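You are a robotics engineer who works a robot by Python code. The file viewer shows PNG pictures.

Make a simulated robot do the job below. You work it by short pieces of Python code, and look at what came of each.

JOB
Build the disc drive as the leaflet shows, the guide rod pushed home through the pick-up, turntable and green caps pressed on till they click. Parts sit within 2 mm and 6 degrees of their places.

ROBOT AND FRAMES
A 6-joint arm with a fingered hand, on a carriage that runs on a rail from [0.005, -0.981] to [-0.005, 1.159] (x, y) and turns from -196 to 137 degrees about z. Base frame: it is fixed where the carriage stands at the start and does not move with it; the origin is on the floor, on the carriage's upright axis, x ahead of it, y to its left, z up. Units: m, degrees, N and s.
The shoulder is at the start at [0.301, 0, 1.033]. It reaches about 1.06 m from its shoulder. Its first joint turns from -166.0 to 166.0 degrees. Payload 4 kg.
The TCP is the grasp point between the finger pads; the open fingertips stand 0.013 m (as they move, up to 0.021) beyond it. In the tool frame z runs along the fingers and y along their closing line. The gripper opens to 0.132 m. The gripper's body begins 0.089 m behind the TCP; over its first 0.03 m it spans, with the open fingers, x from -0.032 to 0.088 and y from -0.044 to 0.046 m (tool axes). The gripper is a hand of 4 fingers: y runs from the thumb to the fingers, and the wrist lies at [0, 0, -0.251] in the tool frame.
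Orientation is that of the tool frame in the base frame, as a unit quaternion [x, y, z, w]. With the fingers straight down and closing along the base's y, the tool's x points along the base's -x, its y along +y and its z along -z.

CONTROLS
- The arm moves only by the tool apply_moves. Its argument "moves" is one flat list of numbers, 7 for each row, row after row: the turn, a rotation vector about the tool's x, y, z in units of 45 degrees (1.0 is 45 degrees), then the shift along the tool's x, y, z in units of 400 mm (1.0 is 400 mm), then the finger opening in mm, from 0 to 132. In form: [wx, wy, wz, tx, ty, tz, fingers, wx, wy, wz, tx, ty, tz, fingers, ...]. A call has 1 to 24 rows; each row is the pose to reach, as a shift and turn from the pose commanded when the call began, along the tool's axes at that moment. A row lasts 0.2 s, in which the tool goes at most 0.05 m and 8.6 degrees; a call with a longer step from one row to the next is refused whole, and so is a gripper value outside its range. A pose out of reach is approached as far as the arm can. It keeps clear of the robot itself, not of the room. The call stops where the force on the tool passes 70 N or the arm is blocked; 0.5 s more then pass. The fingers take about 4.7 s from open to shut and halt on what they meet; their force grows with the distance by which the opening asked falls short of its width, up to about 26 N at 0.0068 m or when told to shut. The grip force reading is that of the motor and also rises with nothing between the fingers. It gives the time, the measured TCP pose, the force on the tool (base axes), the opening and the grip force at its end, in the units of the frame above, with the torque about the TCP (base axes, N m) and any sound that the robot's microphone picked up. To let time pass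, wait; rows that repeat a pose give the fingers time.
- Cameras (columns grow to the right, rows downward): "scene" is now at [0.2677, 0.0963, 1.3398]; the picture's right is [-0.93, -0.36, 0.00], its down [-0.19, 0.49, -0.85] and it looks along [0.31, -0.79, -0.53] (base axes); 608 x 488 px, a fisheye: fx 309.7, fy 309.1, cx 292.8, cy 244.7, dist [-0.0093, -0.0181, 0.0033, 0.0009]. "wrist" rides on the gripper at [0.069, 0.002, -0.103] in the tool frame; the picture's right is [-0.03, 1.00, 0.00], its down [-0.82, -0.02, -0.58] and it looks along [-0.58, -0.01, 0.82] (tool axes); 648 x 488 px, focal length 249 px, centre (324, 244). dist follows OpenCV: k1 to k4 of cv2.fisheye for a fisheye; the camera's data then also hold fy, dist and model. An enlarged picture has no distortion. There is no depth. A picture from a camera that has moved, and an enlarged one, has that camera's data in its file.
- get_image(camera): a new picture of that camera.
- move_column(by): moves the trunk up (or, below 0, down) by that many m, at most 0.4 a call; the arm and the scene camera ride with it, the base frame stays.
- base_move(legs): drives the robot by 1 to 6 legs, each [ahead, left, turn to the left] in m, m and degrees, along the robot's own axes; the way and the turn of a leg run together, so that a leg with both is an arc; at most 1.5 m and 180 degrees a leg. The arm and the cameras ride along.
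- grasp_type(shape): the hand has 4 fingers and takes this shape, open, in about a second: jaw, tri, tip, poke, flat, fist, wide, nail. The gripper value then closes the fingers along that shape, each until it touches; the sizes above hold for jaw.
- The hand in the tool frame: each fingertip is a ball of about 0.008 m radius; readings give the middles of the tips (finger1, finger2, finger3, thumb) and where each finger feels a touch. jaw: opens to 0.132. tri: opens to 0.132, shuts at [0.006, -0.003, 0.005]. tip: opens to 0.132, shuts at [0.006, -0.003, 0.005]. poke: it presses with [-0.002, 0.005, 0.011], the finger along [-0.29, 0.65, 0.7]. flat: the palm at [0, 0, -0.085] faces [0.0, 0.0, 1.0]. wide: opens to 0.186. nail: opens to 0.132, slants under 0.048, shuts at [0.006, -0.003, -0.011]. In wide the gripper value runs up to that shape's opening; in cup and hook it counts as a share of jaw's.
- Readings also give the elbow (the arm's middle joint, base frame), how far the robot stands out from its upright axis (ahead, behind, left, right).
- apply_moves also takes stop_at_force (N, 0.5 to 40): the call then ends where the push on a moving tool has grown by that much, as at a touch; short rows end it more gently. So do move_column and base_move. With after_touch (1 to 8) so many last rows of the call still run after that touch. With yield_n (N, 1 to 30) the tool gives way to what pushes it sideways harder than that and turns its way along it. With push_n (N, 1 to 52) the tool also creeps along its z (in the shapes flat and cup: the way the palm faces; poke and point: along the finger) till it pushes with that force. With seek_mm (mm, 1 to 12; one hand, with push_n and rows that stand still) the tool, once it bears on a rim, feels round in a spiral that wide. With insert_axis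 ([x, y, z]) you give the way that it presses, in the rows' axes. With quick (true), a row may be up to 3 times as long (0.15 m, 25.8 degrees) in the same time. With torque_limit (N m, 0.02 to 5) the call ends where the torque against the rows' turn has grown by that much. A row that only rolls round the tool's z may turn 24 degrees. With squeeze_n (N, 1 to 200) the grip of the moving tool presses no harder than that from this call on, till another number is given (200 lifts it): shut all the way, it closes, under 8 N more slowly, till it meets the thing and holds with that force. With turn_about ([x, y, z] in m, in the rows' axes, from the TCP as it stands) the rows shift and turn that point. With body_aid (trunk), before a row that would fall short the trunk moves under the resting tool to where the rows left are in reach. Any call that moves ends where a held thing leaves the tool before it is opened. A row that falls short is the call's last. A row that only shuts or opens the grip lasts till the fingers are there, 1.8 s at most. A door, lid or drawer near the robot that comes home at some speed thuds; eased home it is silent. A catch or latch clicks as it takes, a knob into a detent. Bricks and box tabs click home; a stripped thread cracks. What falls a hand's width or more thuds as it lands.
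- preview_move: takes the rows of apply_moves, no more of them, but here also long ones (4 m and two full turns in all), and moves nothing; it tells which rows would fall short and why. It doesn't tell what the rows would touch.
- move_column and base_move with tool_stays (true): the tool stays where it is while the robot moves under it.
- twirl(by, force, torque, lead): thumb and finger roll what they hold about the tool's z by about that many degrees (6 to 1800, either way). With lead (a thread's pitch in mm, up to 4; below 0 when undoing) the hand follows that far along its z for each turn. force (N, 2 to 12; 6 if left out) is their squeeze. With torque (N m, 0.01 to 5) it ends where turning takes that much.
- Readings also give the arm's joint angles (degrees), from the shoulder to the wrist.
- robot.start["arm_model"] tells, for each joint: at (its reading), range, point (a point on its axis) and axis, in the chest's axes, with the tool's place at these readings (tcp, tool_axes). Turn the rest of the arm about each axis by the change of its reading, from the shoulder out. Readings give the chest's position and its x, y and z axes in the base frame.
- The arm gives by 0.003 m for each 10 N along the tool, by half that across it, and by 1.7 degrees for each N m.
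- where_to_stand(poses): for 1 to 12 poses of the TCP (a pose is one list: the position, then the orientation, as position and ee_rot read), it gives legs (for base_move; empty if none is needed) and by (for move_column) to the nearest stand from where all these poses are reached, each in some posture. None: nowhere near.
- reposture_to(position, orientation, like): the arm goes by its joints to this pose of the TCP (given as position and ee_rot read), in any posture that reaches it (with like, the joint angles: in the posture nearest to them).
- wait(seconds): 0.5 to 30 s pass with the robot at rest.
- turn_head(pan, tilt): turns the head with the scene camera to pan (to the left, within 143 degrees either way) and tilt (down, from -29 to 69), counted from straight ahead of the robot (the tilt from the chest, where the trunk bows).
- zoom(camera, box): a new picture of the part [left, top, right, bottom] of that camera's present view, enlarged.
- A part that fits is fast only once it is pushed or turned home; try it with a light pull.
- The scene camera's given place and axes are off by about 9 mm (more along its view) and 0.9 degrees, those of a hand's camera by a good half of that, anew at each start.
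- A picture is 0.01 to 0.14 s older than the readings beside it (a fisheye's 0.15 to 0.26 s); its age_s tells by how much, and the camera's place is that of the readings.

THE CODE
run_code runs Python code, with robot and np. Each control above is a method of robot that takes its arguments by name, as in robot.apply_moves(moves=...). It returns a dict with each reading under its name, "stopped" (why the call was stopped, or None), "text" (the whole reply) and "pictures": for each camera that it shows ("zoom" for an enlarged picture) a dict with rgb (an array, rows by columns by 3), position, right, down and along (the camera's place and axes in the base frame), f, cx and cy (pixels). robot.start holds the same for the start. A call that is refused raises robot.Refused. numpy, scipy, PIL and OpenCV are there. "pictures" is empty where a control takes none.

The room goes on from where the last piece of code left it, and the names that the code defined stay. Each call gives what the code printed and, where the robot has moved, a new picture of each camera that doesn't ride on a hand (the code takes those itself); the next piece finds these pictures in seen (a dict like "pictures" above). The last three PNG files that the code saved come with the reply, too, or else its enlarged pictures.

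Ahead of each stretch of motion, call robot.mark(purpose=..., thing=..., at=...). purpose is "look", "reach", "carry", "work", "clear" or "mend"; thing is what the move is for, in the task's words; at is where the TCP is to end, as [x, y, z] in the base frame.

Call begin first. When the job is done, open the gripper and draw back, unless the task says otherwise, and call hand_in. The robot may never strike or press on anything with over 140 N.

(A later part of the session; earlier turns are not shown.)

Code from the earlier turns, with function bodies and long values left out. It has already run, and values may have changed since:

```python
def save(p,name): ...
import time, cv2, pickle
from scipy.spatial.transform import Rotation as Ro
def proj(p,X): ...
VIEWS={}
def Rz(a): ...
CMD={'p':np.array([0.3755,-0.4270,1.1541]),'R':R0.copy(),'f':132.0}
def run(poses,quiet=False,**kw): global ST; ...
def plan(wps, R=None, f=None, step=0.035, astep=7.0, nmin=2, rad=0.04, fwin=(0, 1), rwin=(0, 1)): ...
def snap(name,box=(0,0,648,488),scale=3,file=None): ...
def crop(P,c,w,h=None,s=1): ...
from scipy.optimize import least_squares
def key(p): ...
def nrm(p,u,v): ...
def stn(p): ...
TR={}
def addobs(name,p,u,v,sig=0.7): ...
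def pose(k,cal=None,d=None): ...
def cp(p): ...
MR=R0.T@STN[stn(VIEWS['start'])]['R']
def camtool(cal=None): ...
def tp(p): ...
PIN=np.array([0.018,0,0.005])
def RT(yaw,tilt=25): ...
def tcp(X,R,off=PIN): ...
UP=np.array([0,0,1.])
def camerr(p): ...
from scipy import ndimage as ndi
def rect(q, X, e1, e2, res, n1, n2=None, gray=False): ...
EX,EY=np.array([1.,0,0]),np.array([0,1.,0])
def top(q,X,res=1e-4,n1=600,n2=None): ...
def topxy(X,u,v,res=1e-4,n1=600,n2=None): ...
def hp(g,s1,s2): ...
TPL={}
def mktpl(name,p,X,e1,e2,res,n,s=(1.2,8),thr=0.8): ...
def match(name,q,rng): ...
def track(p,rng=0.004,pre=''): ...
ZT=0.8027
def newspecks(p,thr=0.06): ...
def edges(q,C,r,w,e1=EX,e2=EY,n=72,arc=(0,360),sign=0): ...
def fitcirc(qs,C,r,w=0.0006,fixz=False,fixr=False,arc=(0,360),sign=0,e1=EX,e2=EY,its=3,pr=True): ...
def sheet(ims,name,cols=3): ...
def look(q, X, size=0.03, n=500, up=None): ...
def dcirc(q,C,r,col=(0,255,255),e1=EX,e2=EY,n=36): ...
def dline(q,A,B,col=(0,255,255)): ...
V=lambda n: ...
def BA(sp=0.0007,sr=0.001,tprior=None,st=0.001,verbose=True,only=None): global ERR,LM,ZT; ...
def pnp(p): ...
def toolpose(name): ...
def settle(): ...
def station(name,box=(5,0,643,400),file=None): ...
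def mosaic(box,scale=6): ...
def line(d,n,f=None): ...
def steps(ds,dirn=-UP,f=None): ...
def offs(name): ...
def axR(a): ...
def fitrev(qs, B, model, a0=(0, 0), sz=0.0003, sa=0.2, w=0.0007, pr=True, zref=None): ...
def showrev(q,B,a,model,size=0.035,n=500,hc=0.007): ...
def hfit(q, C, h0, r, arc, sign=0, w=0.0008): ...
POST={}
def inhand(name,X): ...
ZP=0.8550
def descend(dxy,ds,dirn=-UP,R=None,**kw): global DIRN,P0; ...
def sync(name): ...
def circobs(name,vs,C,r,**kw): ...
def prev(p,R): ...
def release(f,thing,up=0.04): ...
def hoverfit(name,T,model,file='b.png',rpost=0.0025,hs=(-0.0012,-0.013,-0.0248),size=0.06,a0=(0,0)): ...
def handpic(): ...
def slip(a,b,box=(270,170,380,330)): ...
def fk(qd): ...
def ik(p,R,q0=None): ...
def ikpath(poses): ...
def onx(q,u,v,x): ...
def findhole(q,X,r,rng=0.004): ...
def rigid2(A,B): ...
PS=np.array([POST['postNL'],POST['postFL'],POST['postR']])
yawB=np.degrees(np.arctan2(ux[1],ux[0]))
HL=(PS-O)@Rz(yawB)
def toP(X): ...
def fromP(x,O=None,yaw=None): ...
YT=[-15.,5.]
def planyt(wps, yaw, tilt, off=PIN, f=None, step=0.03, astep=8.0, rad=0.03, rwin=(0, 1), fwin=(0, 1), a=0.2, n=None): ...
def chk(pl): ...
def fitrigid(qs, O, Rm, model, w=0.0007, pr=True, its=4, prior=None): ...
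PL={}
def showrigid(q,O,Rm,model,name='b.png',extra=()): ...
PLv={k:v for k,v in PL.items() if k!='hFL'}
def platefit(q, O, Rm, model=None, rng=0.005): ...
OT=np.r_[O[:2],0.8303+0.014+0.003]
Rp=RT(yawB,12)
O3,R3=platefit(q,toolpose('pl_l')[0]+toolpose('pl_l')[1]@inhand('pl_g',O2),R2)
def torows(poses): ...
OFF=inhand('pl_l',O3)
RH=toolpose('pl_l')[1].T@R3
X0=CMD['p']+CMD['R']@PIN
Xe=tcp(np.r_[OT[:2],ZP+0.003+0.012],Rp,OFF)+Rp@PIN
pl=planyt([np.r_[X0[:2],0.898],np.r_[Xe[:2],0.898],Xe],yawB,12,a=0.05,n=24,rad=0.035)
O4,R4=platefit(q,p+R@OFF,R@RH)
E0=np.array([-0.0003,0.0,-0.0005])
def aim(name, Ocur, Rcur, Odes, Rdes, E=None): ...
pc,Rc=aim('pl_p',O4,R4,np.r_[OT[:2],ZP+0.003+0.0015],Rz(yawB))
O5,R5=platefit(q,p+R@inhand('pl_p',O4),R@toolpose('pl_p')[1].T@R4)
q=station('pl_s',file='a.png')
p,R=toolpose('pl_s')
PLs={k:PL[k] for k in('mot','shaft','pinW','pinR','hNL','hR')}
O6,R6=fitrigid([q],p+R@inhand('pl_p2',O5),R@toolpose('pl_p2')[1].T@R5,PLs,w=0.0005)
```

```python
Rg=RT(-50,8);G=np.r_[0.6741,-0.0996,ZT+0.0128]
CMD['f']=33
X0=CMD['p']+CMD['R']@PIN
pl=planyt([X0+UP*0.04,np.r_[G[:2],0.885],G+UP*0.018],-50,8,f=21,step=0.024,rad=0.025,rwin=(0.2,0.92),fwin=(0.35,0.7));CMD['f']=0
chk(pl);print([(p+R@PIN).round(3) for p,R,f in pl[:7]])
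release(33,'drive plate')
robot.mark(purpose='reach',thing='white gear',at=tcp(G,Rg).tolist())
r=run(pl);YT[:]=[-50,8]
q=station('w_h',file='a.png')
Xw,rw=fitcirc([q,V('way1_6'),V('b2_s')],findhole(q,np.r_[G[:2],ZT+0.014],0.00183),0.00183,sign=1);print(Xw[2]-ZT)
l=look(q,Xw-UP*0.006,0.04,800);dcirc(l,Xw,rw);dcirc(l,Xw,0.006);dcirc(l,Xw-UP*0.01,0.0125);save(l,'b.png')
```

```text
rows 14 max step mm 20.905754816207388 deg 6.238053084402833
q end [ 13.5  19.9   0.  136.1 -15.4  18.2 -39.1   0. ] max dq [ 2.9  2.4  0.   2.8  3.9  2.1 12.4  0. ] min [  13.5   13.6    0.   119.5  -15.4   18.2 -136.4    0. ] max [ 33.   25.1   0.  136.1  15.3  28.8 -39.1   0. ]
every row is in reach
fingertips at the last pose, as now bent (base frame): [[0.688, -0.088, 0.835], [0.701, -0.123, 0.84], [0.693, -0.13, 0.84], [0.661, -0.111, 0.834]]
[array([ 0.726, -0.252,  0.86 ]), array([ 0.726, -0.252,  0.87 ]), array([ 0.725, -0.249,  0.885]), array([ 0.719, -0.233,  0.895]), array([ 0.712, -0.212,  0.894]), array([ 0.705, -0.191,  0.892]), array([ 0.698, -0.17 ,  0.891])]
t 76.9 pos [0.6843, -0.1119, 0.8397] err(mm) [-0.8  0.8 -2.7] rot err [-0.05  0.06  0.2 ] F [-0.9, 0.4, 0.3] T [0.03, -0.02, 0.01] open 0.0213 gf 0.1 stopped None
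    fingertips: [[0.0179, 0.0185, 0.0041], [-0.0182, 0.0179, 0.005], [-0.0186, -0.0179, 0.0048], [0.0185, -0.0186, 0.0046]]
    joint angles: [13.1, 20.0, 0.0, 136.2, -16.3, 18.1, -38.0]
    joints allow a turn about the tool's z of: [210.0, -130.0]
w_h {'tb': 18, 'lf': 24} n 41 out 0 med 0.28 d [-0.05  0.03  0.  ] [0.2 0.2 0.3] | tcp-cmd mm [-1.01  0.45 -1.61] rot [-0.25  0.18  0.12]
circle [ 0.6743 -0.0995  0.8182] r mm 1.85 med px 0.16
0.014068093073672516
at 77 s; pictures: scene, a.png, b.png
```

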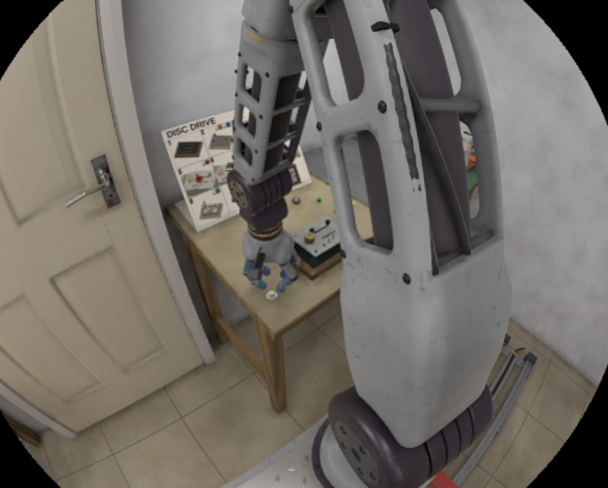

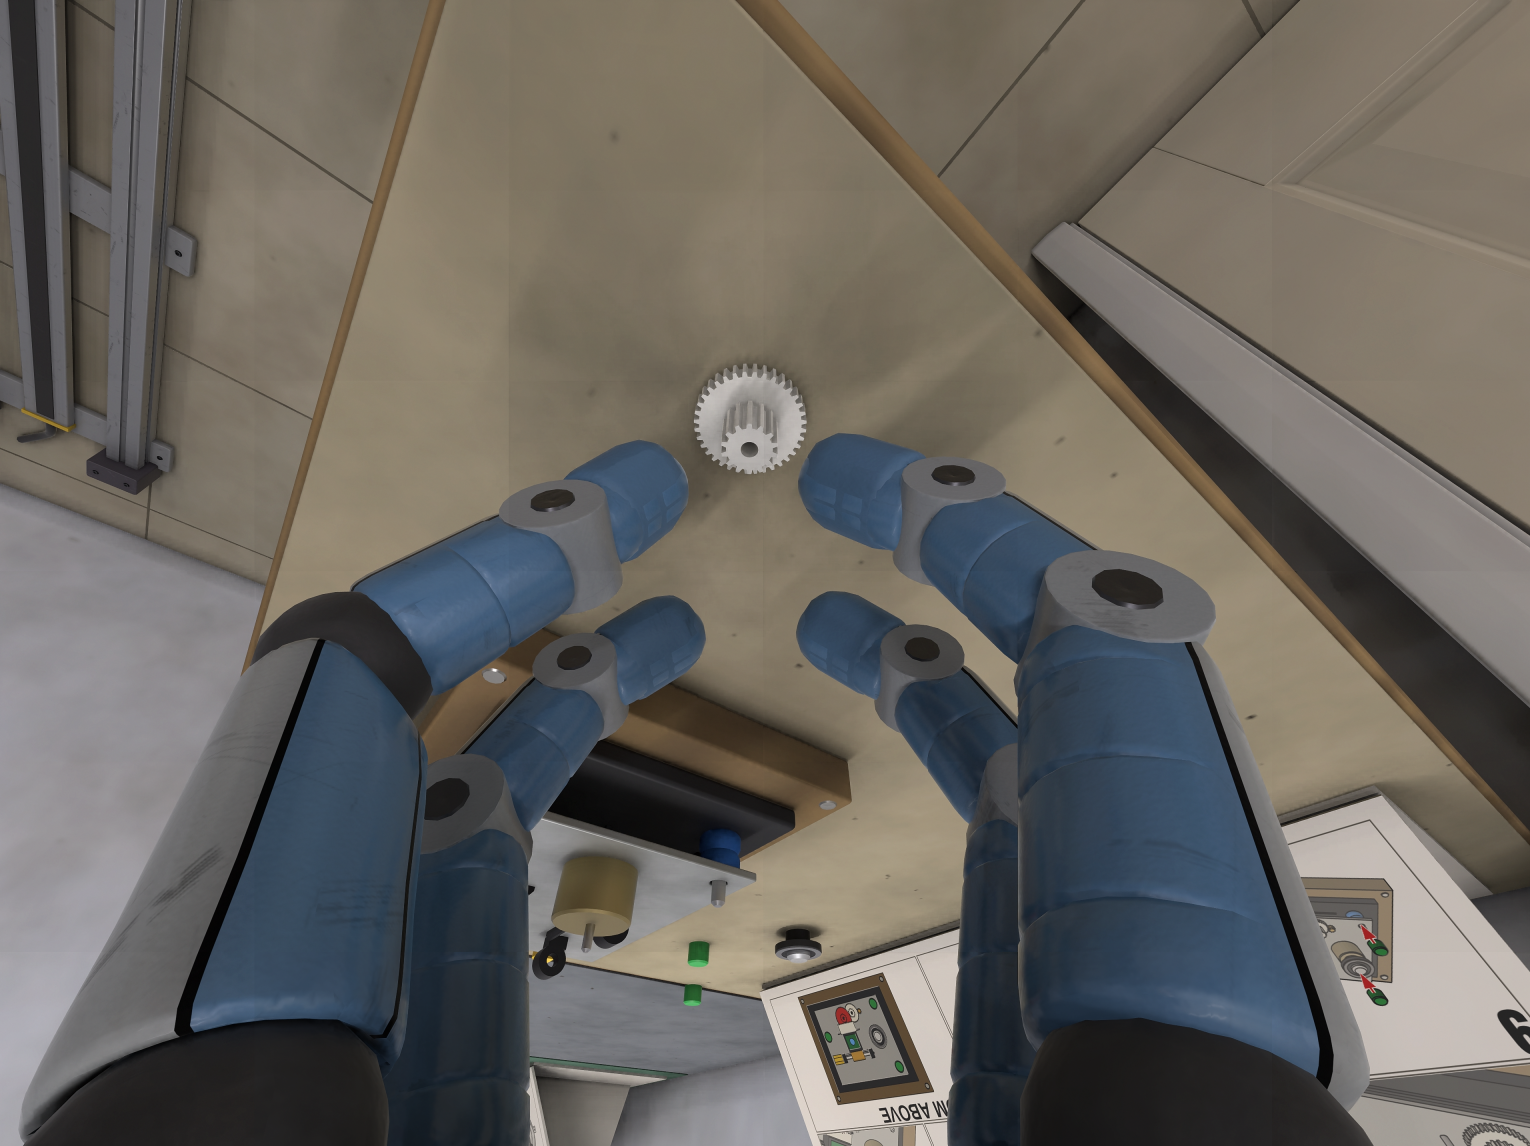

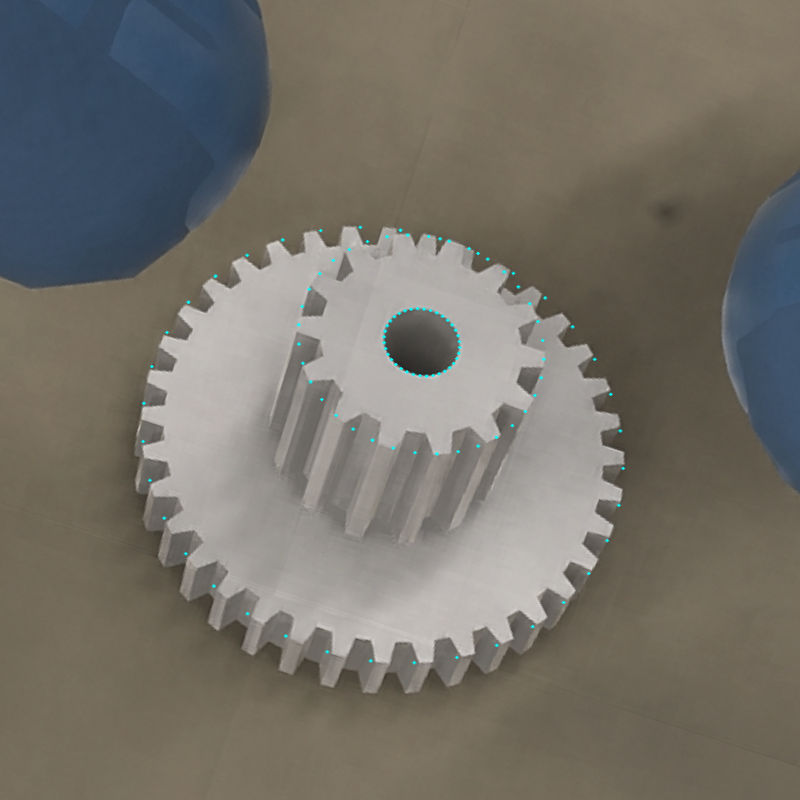

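```python
TPR=MR.T@np.array([-0.0006,0.0045,0.0045])
def reBA():
    BA(st=0.0003,verbose=False)
    bad=[n for n in ERR if ERR[n]>7 and n in TPL]
    for n in bad: TR.pop(n);TPL.pop(n)
    if bad: print('dropped',len(bad));BA(st=0.0003,verbose=False)
    for n in POST: POST[n]=LM[n]
reBA();print(POST)
for n in VIEWS:
    if 'cmd' in VIEWS[n] and not VIEWS[n]['cmd'].get('unsure'): print(n,(offs(n)*1e3).round(1),end='; ')
q=V('w_h');Xw,rw=fitcirc([q,V('way1_6'),V('b2_s')],findhole(q,np.r_[G[:2],ZT+0.014],0.00183),0.00183,sign=1)
E0=np.array([0.0,0.0,-0.0010])
G=np.r_[Xw[:2],ZT+0.0138]
r=run(plan([tcp(G,Rg)-E0],step=0.006,f=17))
q=station('w_g0');p,R=toolpose('w_g0');X,_=fitcirc([q],findhole(q,Xw,rw),rw,fixz=True,sign=1);print('pinch - gear top',(p+R@PIN-X)*1e3,Rz(-50).T@(p+R@PIN-X)*1e3)
save(look(q,X-UP*0.004,0.05,800,up=UP),'a.png')
```

```text
cost 449.7 nobs 1151 med 0.39 r deg [-0.4838 -0.3357  0.4036] +- [0.015  0.0402 0.039 ] t(tool) mm [-0.8714  4.4187  4.587 ] +- [0.1921 0.2583 0.2407] ZT 0.80413
dropped 4
cost 318.1 nobs 1141 med 0.39 r deg [-0.4829 -0.3382  0.4003] +- [0.0149 0.0402 0.0389] t(tool) mm [-0.8685  4.4192  4.5865] +- [0.1921 0.2583 0.2407] ZT 0.80413
{'postR': array([ 0.7141, -0.3469,  0.8537]), 'postNL': array([ 0.6867, -0.2359,  0.8536]), 'postFL': array([ 0.7647, -0.2357,  0.8536])}
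way1 [ 0.  -0.7 -0.3]; way1_6 [ 0.  -0.7 -0.3]; way2 [ 0.6 -1.  -1. ]; way2_6 [ 0.6 -1.  -1. ]; or_h [0.9 0.3 0. ]; or_h6 [0.9 0.3 0. ]; or_g0 [-0.2 -0.4 -0.7]; b1_h [ 0.1  0.7 -0.4]; b1_g [-0.6  0.3 -1.1]; b1_p [ 1.2 -0.1 -0.9]; b2_h [0.4 0.5 1.1]; b2_g [-1.1 -0.3  0.3]; b2_p [ 1.5 -0.3 -0.5]; b2_p2 [ 0.4  0.  -0.7]; pl_h [-0.6 -0.5 -1. ]; pl_g0 [ 0.  -1.  -1.7]; pl_g [-0.2 -0.9 -1.9]; pl_l [ 0.2 -1.4 -2.2]; pl_p [-0.9  0.2 -1.4]; pl_p2 [ 0.1  0.2 -0.5]; w_h [-0.7  1.  -1.6]; circle [ 0.6752 -0.0997  0.8181] r mm 1.85 med px 0.13
t 78.2 pos [0.6867, -0.1132, 0.8254] err(mm) [ 0.5 -0.4 -1. ] rot err [-0.05  0.06  0.2 ] F [-0.1, 1.0, -1.0] T [0.01, -0.01, 0.02] open 0.016 gf 0.0 stopped None
    fingertips: [[0.0178, 0.0152, 0.0051], [-0.0179, 0.016, 0.0045], [-0.0181, -0.0149, 0.0054], [0.0182, -0.017, 0.0057]]
    joint angles: [13.2, 22.3, 0.0, 136.2, -18.5, 15.8, -35.9]
    joints allow a turn about the tool's z of: [210.0, -130.0]
w_g0 {'tb': 7, 'lf': 19} n 25 out 0 med 0.21 d [-0.02 -0.   -0.  ] [1.1 0.1 1. ] | tcp-cmd mm [ 0.18 -0.17 -0.57] rot [-0.24  0.14  0.16]
circle [ 0.675  -0.0998  0.8181] r mm 1.86 med px 0.17
pinch - gear top [ 0.2813 -0.1111  0.2043] [0.266  0.1441 0.2043]
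at 78 s; pictures: scene, a.png
```

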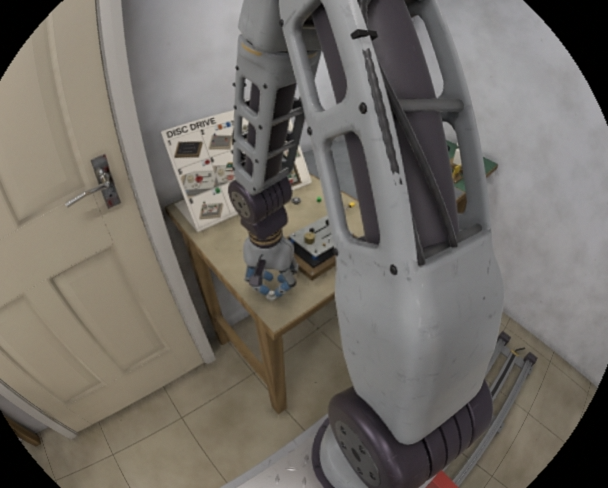

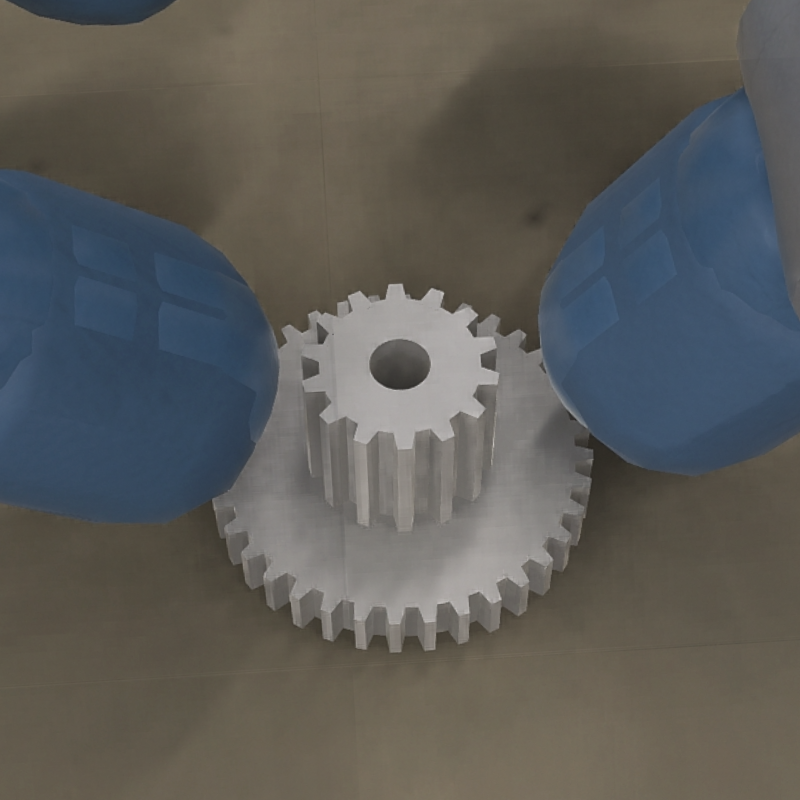

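```python
pe=CMD['p']+[-0.0002,0.0001,-0.0019]
r=run([(CMD['p']*0.4+pe*0.6,Rg,17),(pe,Rg,17),(pe,Rg,0)],squeeze_n=7.5)
q=station('w_g');p,R=toolpose('w_g');X,_=fitcirc([q],findhole(q,Xw,rw),rw,fixz=True,sign=1);print('pinch - gear top',Rz(-50).T@(p+R@PIN-X)*1e3)
l=look(q,X-UP*0.004,0.05,800,up=UP);dcirc(l,X,rw);dcirc(l,X,0.006);dcirc(l,X-UP*0.01,0.0125);dcirc(l,X-UP*0.014,0.0125);save(l,'a.png')
```

```text
t 80.0 pos [0.6859, -0.1126, 0.8241] err(mm) [-0.1  0.1 -0.4] rot err [-0.05  0.06  0.2 ] F [0.0, -0.8, -0.5] T [0.03, -0.01, 0.0] open 0.0029 gf 7.9 stopped None
    fingertips: [[0.0183, 0.0112, 0.0044], [-0.0176, 0.0058, 0.0041], [-0.0177, -0.0063, 0.0044], [0.0184, -0.0108, 0.0042]]
    touch: [[0.0189, 0.0055, 0.0059], -, -, [0.0184, -0.0035, 0.0046]]
    joint angles: [13.2, 22.5, 0.0, 136.3, -18.7, 15.6, -35.6]
    joints allow a turn about the tool's z of: [210.0, -140.0]
w_g {'tb': 15, 'lf': 18} n 32 out 0 med 0.22 d [-0.05  0.   -0.02] [-0.4 -0.  -0.2] | tcp-cmd mm [ 0.25 -0.11 -0.15] rot [-0.23  0.14  0.17]
circle [ 0.6757 -0.1001  0.8181] r mm 1.92 med px 0.53
pinch - gear top [-0.613  -0.2749 -1.2724]
at 80 s; pictures: scene, a.png
```

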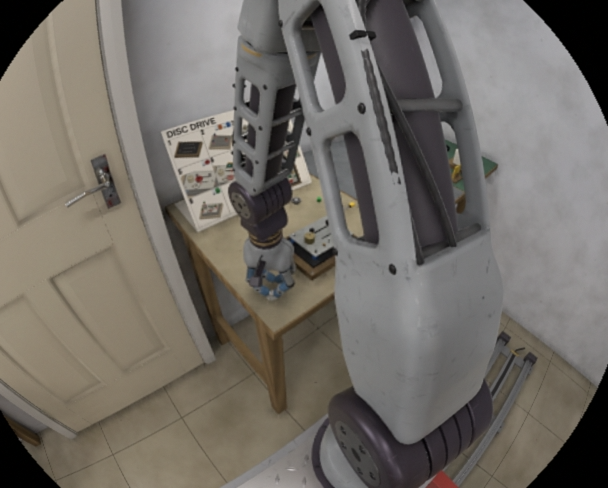

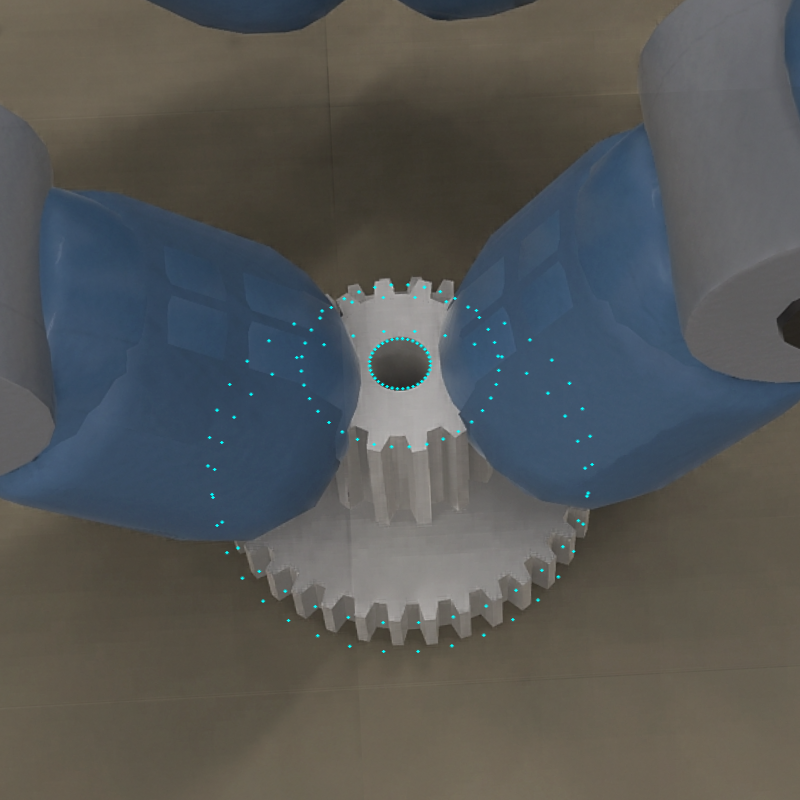

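```python
sheet([top(V('w_g0'),Xw,2e-5,750),top(V('w_h'),Xw-UP*0.010,4e-5,750)],'a.png',2)
def toothphase(q,C,r,Ns,e1=EX,e2=EY,arc=(0,360)):
    a=np.radians(np.linspace(*arc,1440,endpoint=False));uv=proj(q,C+r*(np.cos(a)[:,None]*e1+np.sin(a)[:,None]*e2)).astype(np.float32)
    s=cv2.remap(q['rgb'],uv[None,:,0],uv[None,:,1],cv2.INTER_LINEAR)[0].astype(float).mean(1);s-=ndi.gaussian_filter1d(s,60)
    return [(N,round(abs(c),1),round(np.degrees(np.angle(c))/N,2)) for N in Ns for c in [(s*np.exp(1j*N*a)).mean()]]
print(toothphase(V('w_g0'),Xw,0.0055,[13,14,15]),toothphase(V('w_h'),Xw-UP*0.01,0.012,range(35,41)))
L=look(q,X-UP*0.006,0.032,1100,up=UP);save(L,'b.png')
```

```text
[(13, np.float64(1.9), np.float64(1.89)), (14, np.float64(19.6), np.float64(-1.39)), (15, np.float64(7.7), np.float64(-10.36))] [(35, np.float64(1.4), np.float64(-3.07)), (36, np.float64(24.2), np.float64(2.79)), (37, np.float64(1.7), np.float64(-3.45)), (38, np.float64(2.7), np.float64(4.12)), (39, np.float64(0.6), np.float64(-4.08)), (40, np.float64(1.0), np.float64(1.2))]
at 80 s; pictures: a.png, b.png
```

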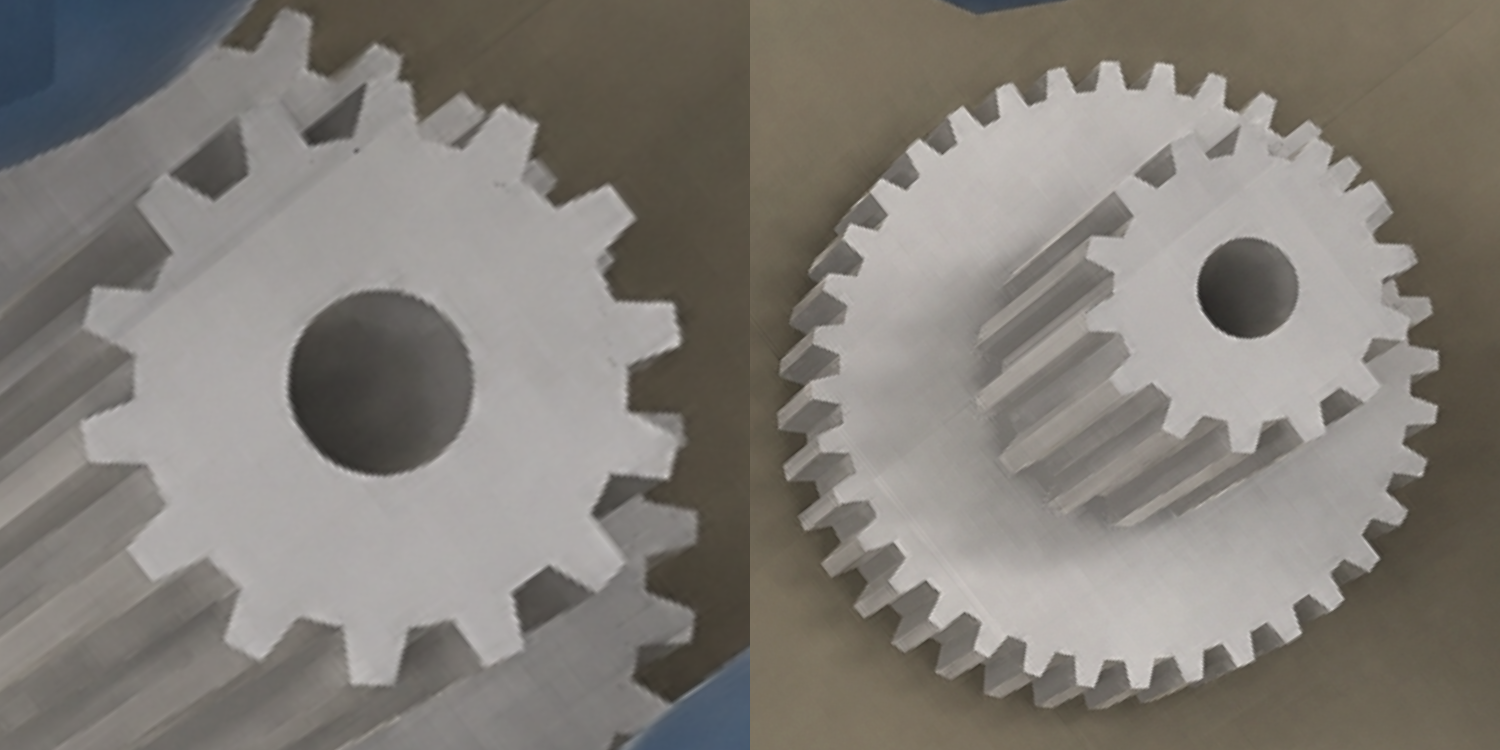

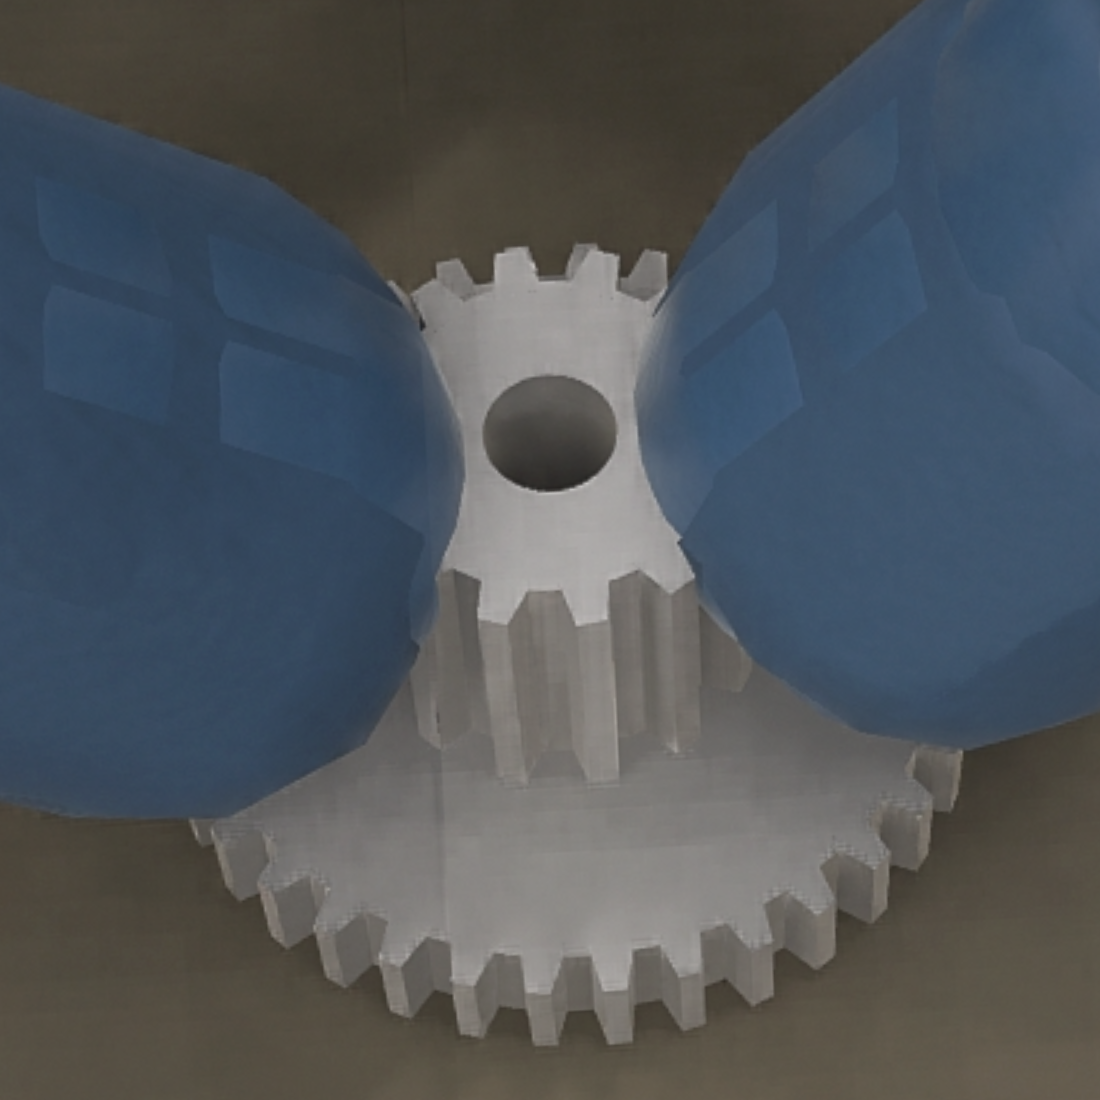

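```python
def seg(A,B,n):
    A=np.array(A,float);B=np.array(B,float);t=(np.arange(n)+0.5)/n;d=(B-A)/np.linalg.norm(B-A)
    return [np.r_[A+(B-A)*(0.12+0.76*x),d] for x in t]
def outline(N,rt,rr,h,ph=0,tips_only=False,wt=0.16,wr=0.29):
    out=[];P=lambda r,a:[r*np.cos(a),r*np.sin(a),h];s=2*np.pi/N
    for k in range(N):
        a=ph+k*s;out+=seg(P(rt,a-wt*s),P(rt,a+wt*s),2)
        if not tips_only: out+=seg(P(rr,a-wr*s),P(rt,a-wt*s),2)+seg(P(rt,a+wt*s),P(rr,a+wr*s),2)+seg(P(rr,a+wr*s),P(rr,a+(1-wr)*s),2)
    return np.array(out)
def ring(r,h,n=60,c=(0,0)):
    a=np.linspace(0,2*np.pi,n,endpoint=False);return np.c_[c[0]+r*np.cos(a),c[1]+r*np.sin(a),np.full(n,h),-np.sin(a),np.cos(a),np.zeros(n)]
def fingermask(im):
    b=cv2.GaussianBlur(im,(0,0),1.2).astype(float);return cv2.dilate(((b[...,2]>1.3*b[...,0]+3)&(b[...,2]>1.08*b[...,1])).astype(np.uint8),np.ones((7,7),np.uint8))>0
def prep(q,X,size=0.06):
    d=(np.array(X)-q['position'])@q['along'];c=crop(q,np.round(proj(q,X)),int(size/d*q['f']*1.3)//2*2)
    g=cv2.GaussianBlur(c['rgb'].astype(np.float32),(0,0),0.8);c['gx']=cv2.Sobel(g,-1,1,0)/8;c['gy']=cv2.Sobel(g,-1,0,1)/8;c['fm']=fingermask(c['rgb']);return c
def vis(c,O,Rm,model):
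    cam=Rm.T@(c['position']-O);out=[]
    for M,half in model:
        if half is not None and half<180:
            cs=(M[:,:2]@cam[:2])/np.linalg.norm(M[:,:2],axis=1)/np.linalg.norm(cam[:2]);M=M[cs>np.cos(np.radians(half))] if half>0 else M[-cs>np.cos(np.radians(half))]
        out.append(M)
    M=np.concatenate(out);u=np.round(proj(c,O+M[:,:3]@Rm.T)).astype(int);h,w=c['fm'].shape
    ok=(u[:,0]>8)&(u[:,0]<w-8)&(u[:,1]>8)&(u[:,1]<h-8);M=M[ok];u=u[ok];return M[~c['fm'][u[:,1],u[:,0]]]
def pn(c,O,Rm,M):
    X=O+M[:,:3]@Rm.T;u=proj(c,X);t=proj(c,X+1e-4*M[:,3:]@Rm.T)-u;t/=np.linalg.norm(t,axis=1,keepdims=True);return u,np.c_[-t[:,1],t[:,0]]
def gmag(c,U,n):
    U=U.astype(np.float32);gx=cv2.remap(c['gx'],U[...,0],U[...,1],cv2.INTER_LINEAR);gy=cv2.remap(c['gy'],U[...,0],U[...,1],cv2.INTER_LINEAR)
    return np.linalg.norm(gx*n[:,None,0,None]+gy*n[:,None,1,None],axis=2)
def score(c,O,Rm,model):
    u,n=pn(c,O,Rm,vis(c,O,Rm,model));return np.sqrt(gmag(c,u[:,None],n)).mean()
def refine(cs,O,Rm,model,ws=(5,4,3,2.5,2,2),zp=None,sz=0.0007,ap=None):
    cs=cs if isinstance(cs,list) else [cs]
    for w in ws:
        D=[]
        for c in cs:
            M=vis(c,O,Rm,model);u,n=pn(c,O,Rm,M);s=np.linspace(-w,w,33);g=gmag(c,u[:,None]+n[:,None]*s[None,:,None],n);i=g.argmax(1);gm=g.max(1)
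            wt=np.clip(gm/5,0,1)*((i>0)&(i<32));D.append((c,M,u+n*s[i][:,None],n,wt))
        def f(y,raw=False):
            R2=Ro.from_rotvec(y[3:]).as_matrix()@Rm
            e=np.concatenate([((proj(c,O+y[:3]+M[:,:3]@R2.T)-t)*n).sum(1) for c,M,t,n,wt in D]);wt=np.concatenate([d[4] for d in D])
            if raw: return e[wt>0.5]
            return np.r_[wt*np.sign(e)*np.sqrt(np.log1p(e*e/0.5))*0.7,0 if zp is None else (O[2]+y[2]-zp)/sz,y[:3]/0.003,y[3:]/0.1,R2[:2,2]/(ap or 1e3)]
        y=least_squares(f,np.zeros(6),x_scale=[1e-4]*3+[1e-2]*3).x;e=f(y,True);O=O+y[:3];Rm=Ro.from_rotvec(y[3:]).as_matrix()@Rm
    return O,Rm,np.median(np.abs(e)),len(e)
def tiltof(Rm): return np.degrees([-Rm[1,2],Rm[0,2]]).round(2)
def yawof(Rm): return np.degrees(np.arctan2(Rm[1,0]-Rm[0,1],Rm[0,0]+Rm[1,1]))
def showm(q,c,O,Rm,model,size=0.036,n=900,hc=0.007,up=None):
    l=look(q,O+Rm[:,2]*hc,size,n,up=UP if up is None else up);M=vis(c,O,Rm,model)
    for u in proj(l,O+M[:,:3]@Rm.T): cv2.circle(l['rgb'],tuple(np.round(u*16).astype(int)),20,(0,255,255),-1,cv2.LINE_AA,4)
    return l
def gearfit(q,Xtop,H,model,axis,yaws=np.arange(0,180,1.5),tilts=np.arange(-9,10,2.),zp=None):
    c=prep(q,Xtop);cand=[]
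    for t in tilts:
        for y in yaws:
            Rm=Ro.from_rotvec(np.array(axis)*t,degrees=True).as_matrix()@Rz(y);O=Xtop-Rm[:,2]*H;cand.append((score(c,O,Rm,model),t,y,O,Rm))
    cand.sort(key=lambda a:-a[0]);res=[]
    for s,t,y,O,Rm in cand[:10]:
        O,Rm,e,n=refine(c,O,Rm,model,zp=zp);res.append((score(c,O,Rm,model),O,Rm,e,n))
    res.sort(key=lambda a:-a[0]);s,O,Rm,e,n=res[0]
    print('bottom',(O*1e3).round(2),'tilt',tiltof(Rm),'yaw %.2f'%yawof(Rm),'score %.2f med %.2f n %d'%(s,e,n),[(round(a[0],2),round(yawof(a[2]),1)) for a in res[1:5]])
    return O,Rm,c
WM=[(ring(0.00185,0.014),None),(outline(14,0.006,0.0049,0.014),None),(outline(36,0.0125,0.0114,0.004),110),(outline(36,0.0125,0.0114,0.0,tips_only=True),65),(outline(36,0.0125,0.0114,0.0,tips_only=True),65)]
PA=Rg[:,1]
Oa,Ra,ca=gearfit(V('w_g0'),Xw,0.014,WM,PA,zp=ZT)
Og,Rgw,cg=gearfit(V('w_g'),X,0.014,WM,PA,zp=ZT+0.0007)
sheet([showm(V('w_g0'),ca,Oa,Ra,WM,n=750)['rgb'],showm(V('w_g'),cg,Og,Rgw,WM,n=750)['rgb']],'a.png',2)
```

```text
bottom [674.81 -99.58 804.73] tilt [-0.24 -0.17] yaw 152.87 score 5.75 med 0.24 n 354 [(np.float64(5.37), np.float64(23.0)), (np.float64(5.37), np.float64(23.0)), (np.float64(5.32), np.float64(102.8)), (np.float64(5.32), np.float64(102.8))]
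bottom [ 675.38 -100.6   805.65] tilt [-5.46 -0.81] yaw 161.27 score 5.31 med 0.24 n 241 [(np.float64(5.08), np.float64(31.4)), (np.float64(5.07), np.float64(31.4)), (np.float64(4.85), np.float64(81.3)), (np.float64(4.85), np.float64(81.3))]
at 80 s; pictures: a.png
```

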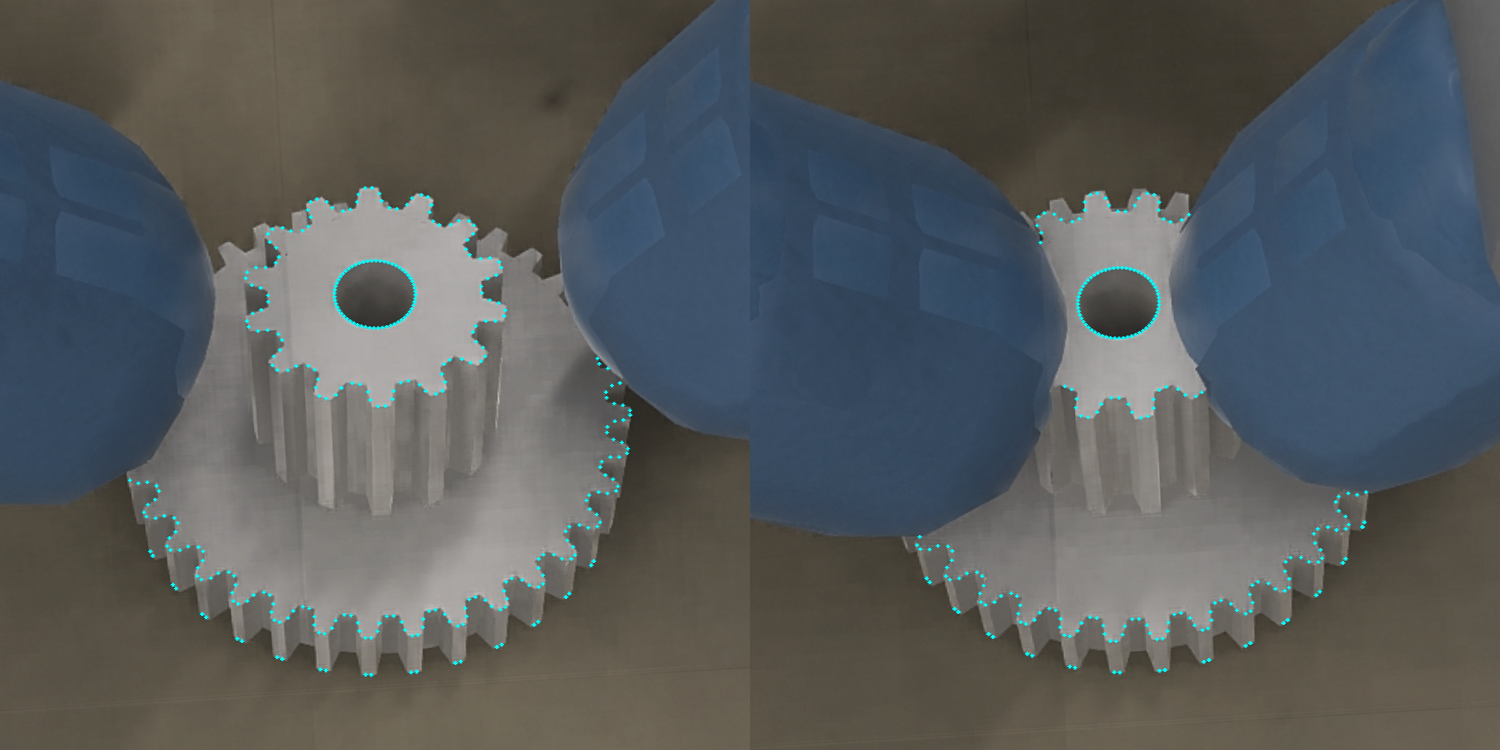

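```python
def scalem(model,s): return [(np.c_[M[:,:3]*s,M[:,3:]],h) for M,h in model]
WM=scalem(WM,1.005)
Oa,Ra,e,n=refine(ca,Oa,Ra,WM);print(Oa*1e3,tiltof(Ra))
Og,Rgw,e,n=refine(cg,Og,Rgw,WM,zp=ZT+0.0011);print(Og*1e3,tiltof(Rgw),yawof(Rgw))
PLs={k:PL[k] for k in('mot','shaft','pinW','pinR')}
lev=lambda O,Rm:np.r_[(O[2]-0.8471)/0.00005,Rm[:2,2]/0.0005]
OA,RA=fitrigid([V('pl_s')],O6+[0.0008,-0.0002,0],Rz(0.25),PLs,w=0.0005,prior=lev)
def PW(x): return OA+RA@np.array(x)
T=PW([-0.03455,-0.04624,0.015]);print(T)
E0=np.array([0.0001,0.0,-0.0005])
Rdes=Rz(125.25)
pc,Rc=aim('w_g',Og,Rgw,T+UP*0.006,Rdes)
OFF=inhand('w_g',Og);RH=toolpose('w_g')[1].T@Rgw
pl=plan([CMD['p']+UP*0.082,pc+UP*0.02,pc],R=Rc,step=0.022,rad=0.03,rwin=(0.08,0.9));chk(pl)
print([(p+R@OFF).round(3) for p,R,f in pl])
robot.mark(purpose='carry',thing='white gear',at=(pc-UP*0.021).tolist())
r=run(pl)
def heldfit(name,model,file='b.png',extra=(),size=0.05,hc=0.002,ws=(7,5,4,3,2.5,2,2),full=None):
    q=station(name,file=full);sync(name);p,R=toolpose(name);Op=p+R@OFF;Rp=R@RH;c=prep(q,Op,max(0.06,size))
    O,Rm,e,n=refine(c,Op,Rp,model,ws=ws,zp=Op[2])
    print('pred',(Op*1e3).round(2),tiltof(Rp),round(yawof(Rp),2),'| fit',(O*1e3).round(2),tiltof(Rm),round(yawof(Rm),2),'med %.2f n %d'%(e,n),'| to target',((O-T)*1e3).round(2))
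    l=showm(q,c,O,Rm,model,size,900,hc)
    for X,rr in extra: dcirc(l,X,rr,(255,255,0),n=16)
    save(l,file);return O,Rm,q
Oh,Rh,q=heldfit('w_p',WM,extra=[(PW(PL['pinR'][0]),0.0015),(PW(PL['pinW'][0]),0.0015),(PW([-0.0345,-0.0306,0.005]),0.0026)],size=0.06,full='a.png')
```

```text
[674.9874 -99.8374 804.2032] [-0.26 -0.18]
[ 675.5506 -100.8588  805.1548] [-5.49 -0.82] 161.25863209707762
O [ 725.58 -235.98  847.14] ypr [ 0.35  0.   -0.01] [('mot', 0.7), ('shaft', 0.3), ('pinW', 0.4), ('pinR', 0.2)]
[ 0.6913 -0.2824  0.8622]
rows 17 max step mm 21.28220086465902 deg 3.483673626031183
q end [ 37.3  23.8  -0.  117.5  -1.   34.4 -40.3   0. ] max dq [3.  2.6 0.  2.3 2.4 3.9 1.7 0. ] min [ 13.5  12.8  -0.  117.1 -17.7  15.8 -40.3   0. ] max [ 37.3  23.8  -0.  136.3  -0.9  36.5 -36.6   0. ]
every row is in reach
fingertips at the last pose, as now bent (base frame): [[0.702, -0.281, 0.88], [0.699, -0.318, 0.883], [0.688, -0.318, 0.882], [0.681, -0.283, 0.879]]
[array([ 0.675, -0.101,  0.808]), array([ 0.675, -0.101,  0.815]), array([ 0.675, -0.101,  0.828]), array([ 0.676, -0.1  ,  0.845]), array([ 0.677, -0.1  ,  0.867]), array([ 0.678, -0.111,  0.884]), array([ 0.68 , -0.131,  0.888]), array([ 0.681, -0.152,  0.888]), array([ 0.683, -0.172,  0.888]), array([ 0.685, -0.193,  0.888]), array([ 0.686, -0.214,  0.888]), array([ 0.688, -0.235,  0.888]), array([ 0.69 , -0.256,  0.889]), array([ 0.691, -0.273,  0.886]), array([ 0.691, -0.282,  0.879]), array([ 0.691, -0.282,  0.871]), array([ 0.691, -0.282,  0.869])]
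t 83.9 pos [0.6903, -0.2989, 0.8854] err(mm) [-1.7  1.1 -1. ] rot err [-0.09  0.09 -0.15] F [0.7, 0.0, -0.6] T [-0.05, 0.01, 0.01] open 0.003 gf 7.6 stopped None
    fingertips: [[0.0183, 0.0112, 0.0044], [-0.0176, 0.0058, 0.0041], [-0.0177, -0.0063, 0.0044], [0.0184, -0.0108, 0.0042]]
    touch: [[0.0185, 0.0053, 0.0042], -, -, [0.0177, -0.0035, 0.0056]]
    joint angles: [37.2, 23.7, 0.0, 117.7, -1.3, 34.2, -39.8]
    joints allow a turn about the tool's z of: [210.0, -130.0]
w_p {'tb': 8, 'lf': 6} n 14 out 0 med 0.29 d [-0.03  0.12  0.03] [-1.2  0.3  0. ] | tcp-cmd mm [-0.7  -0.28 -0.81] rot [-0.2   0.1  -0.19]
pred [ 690.67 -282.74  867.82] [-0.09 -0.14] 124.87 | fit [ 690.67 -282.79  867.8 ] [-0.22 -0.53] 125.68 med 0.25 n 236 | to target [-0.64 -0.35  5.65]
at 84 s; pictures: scene, a.png, b.png
```

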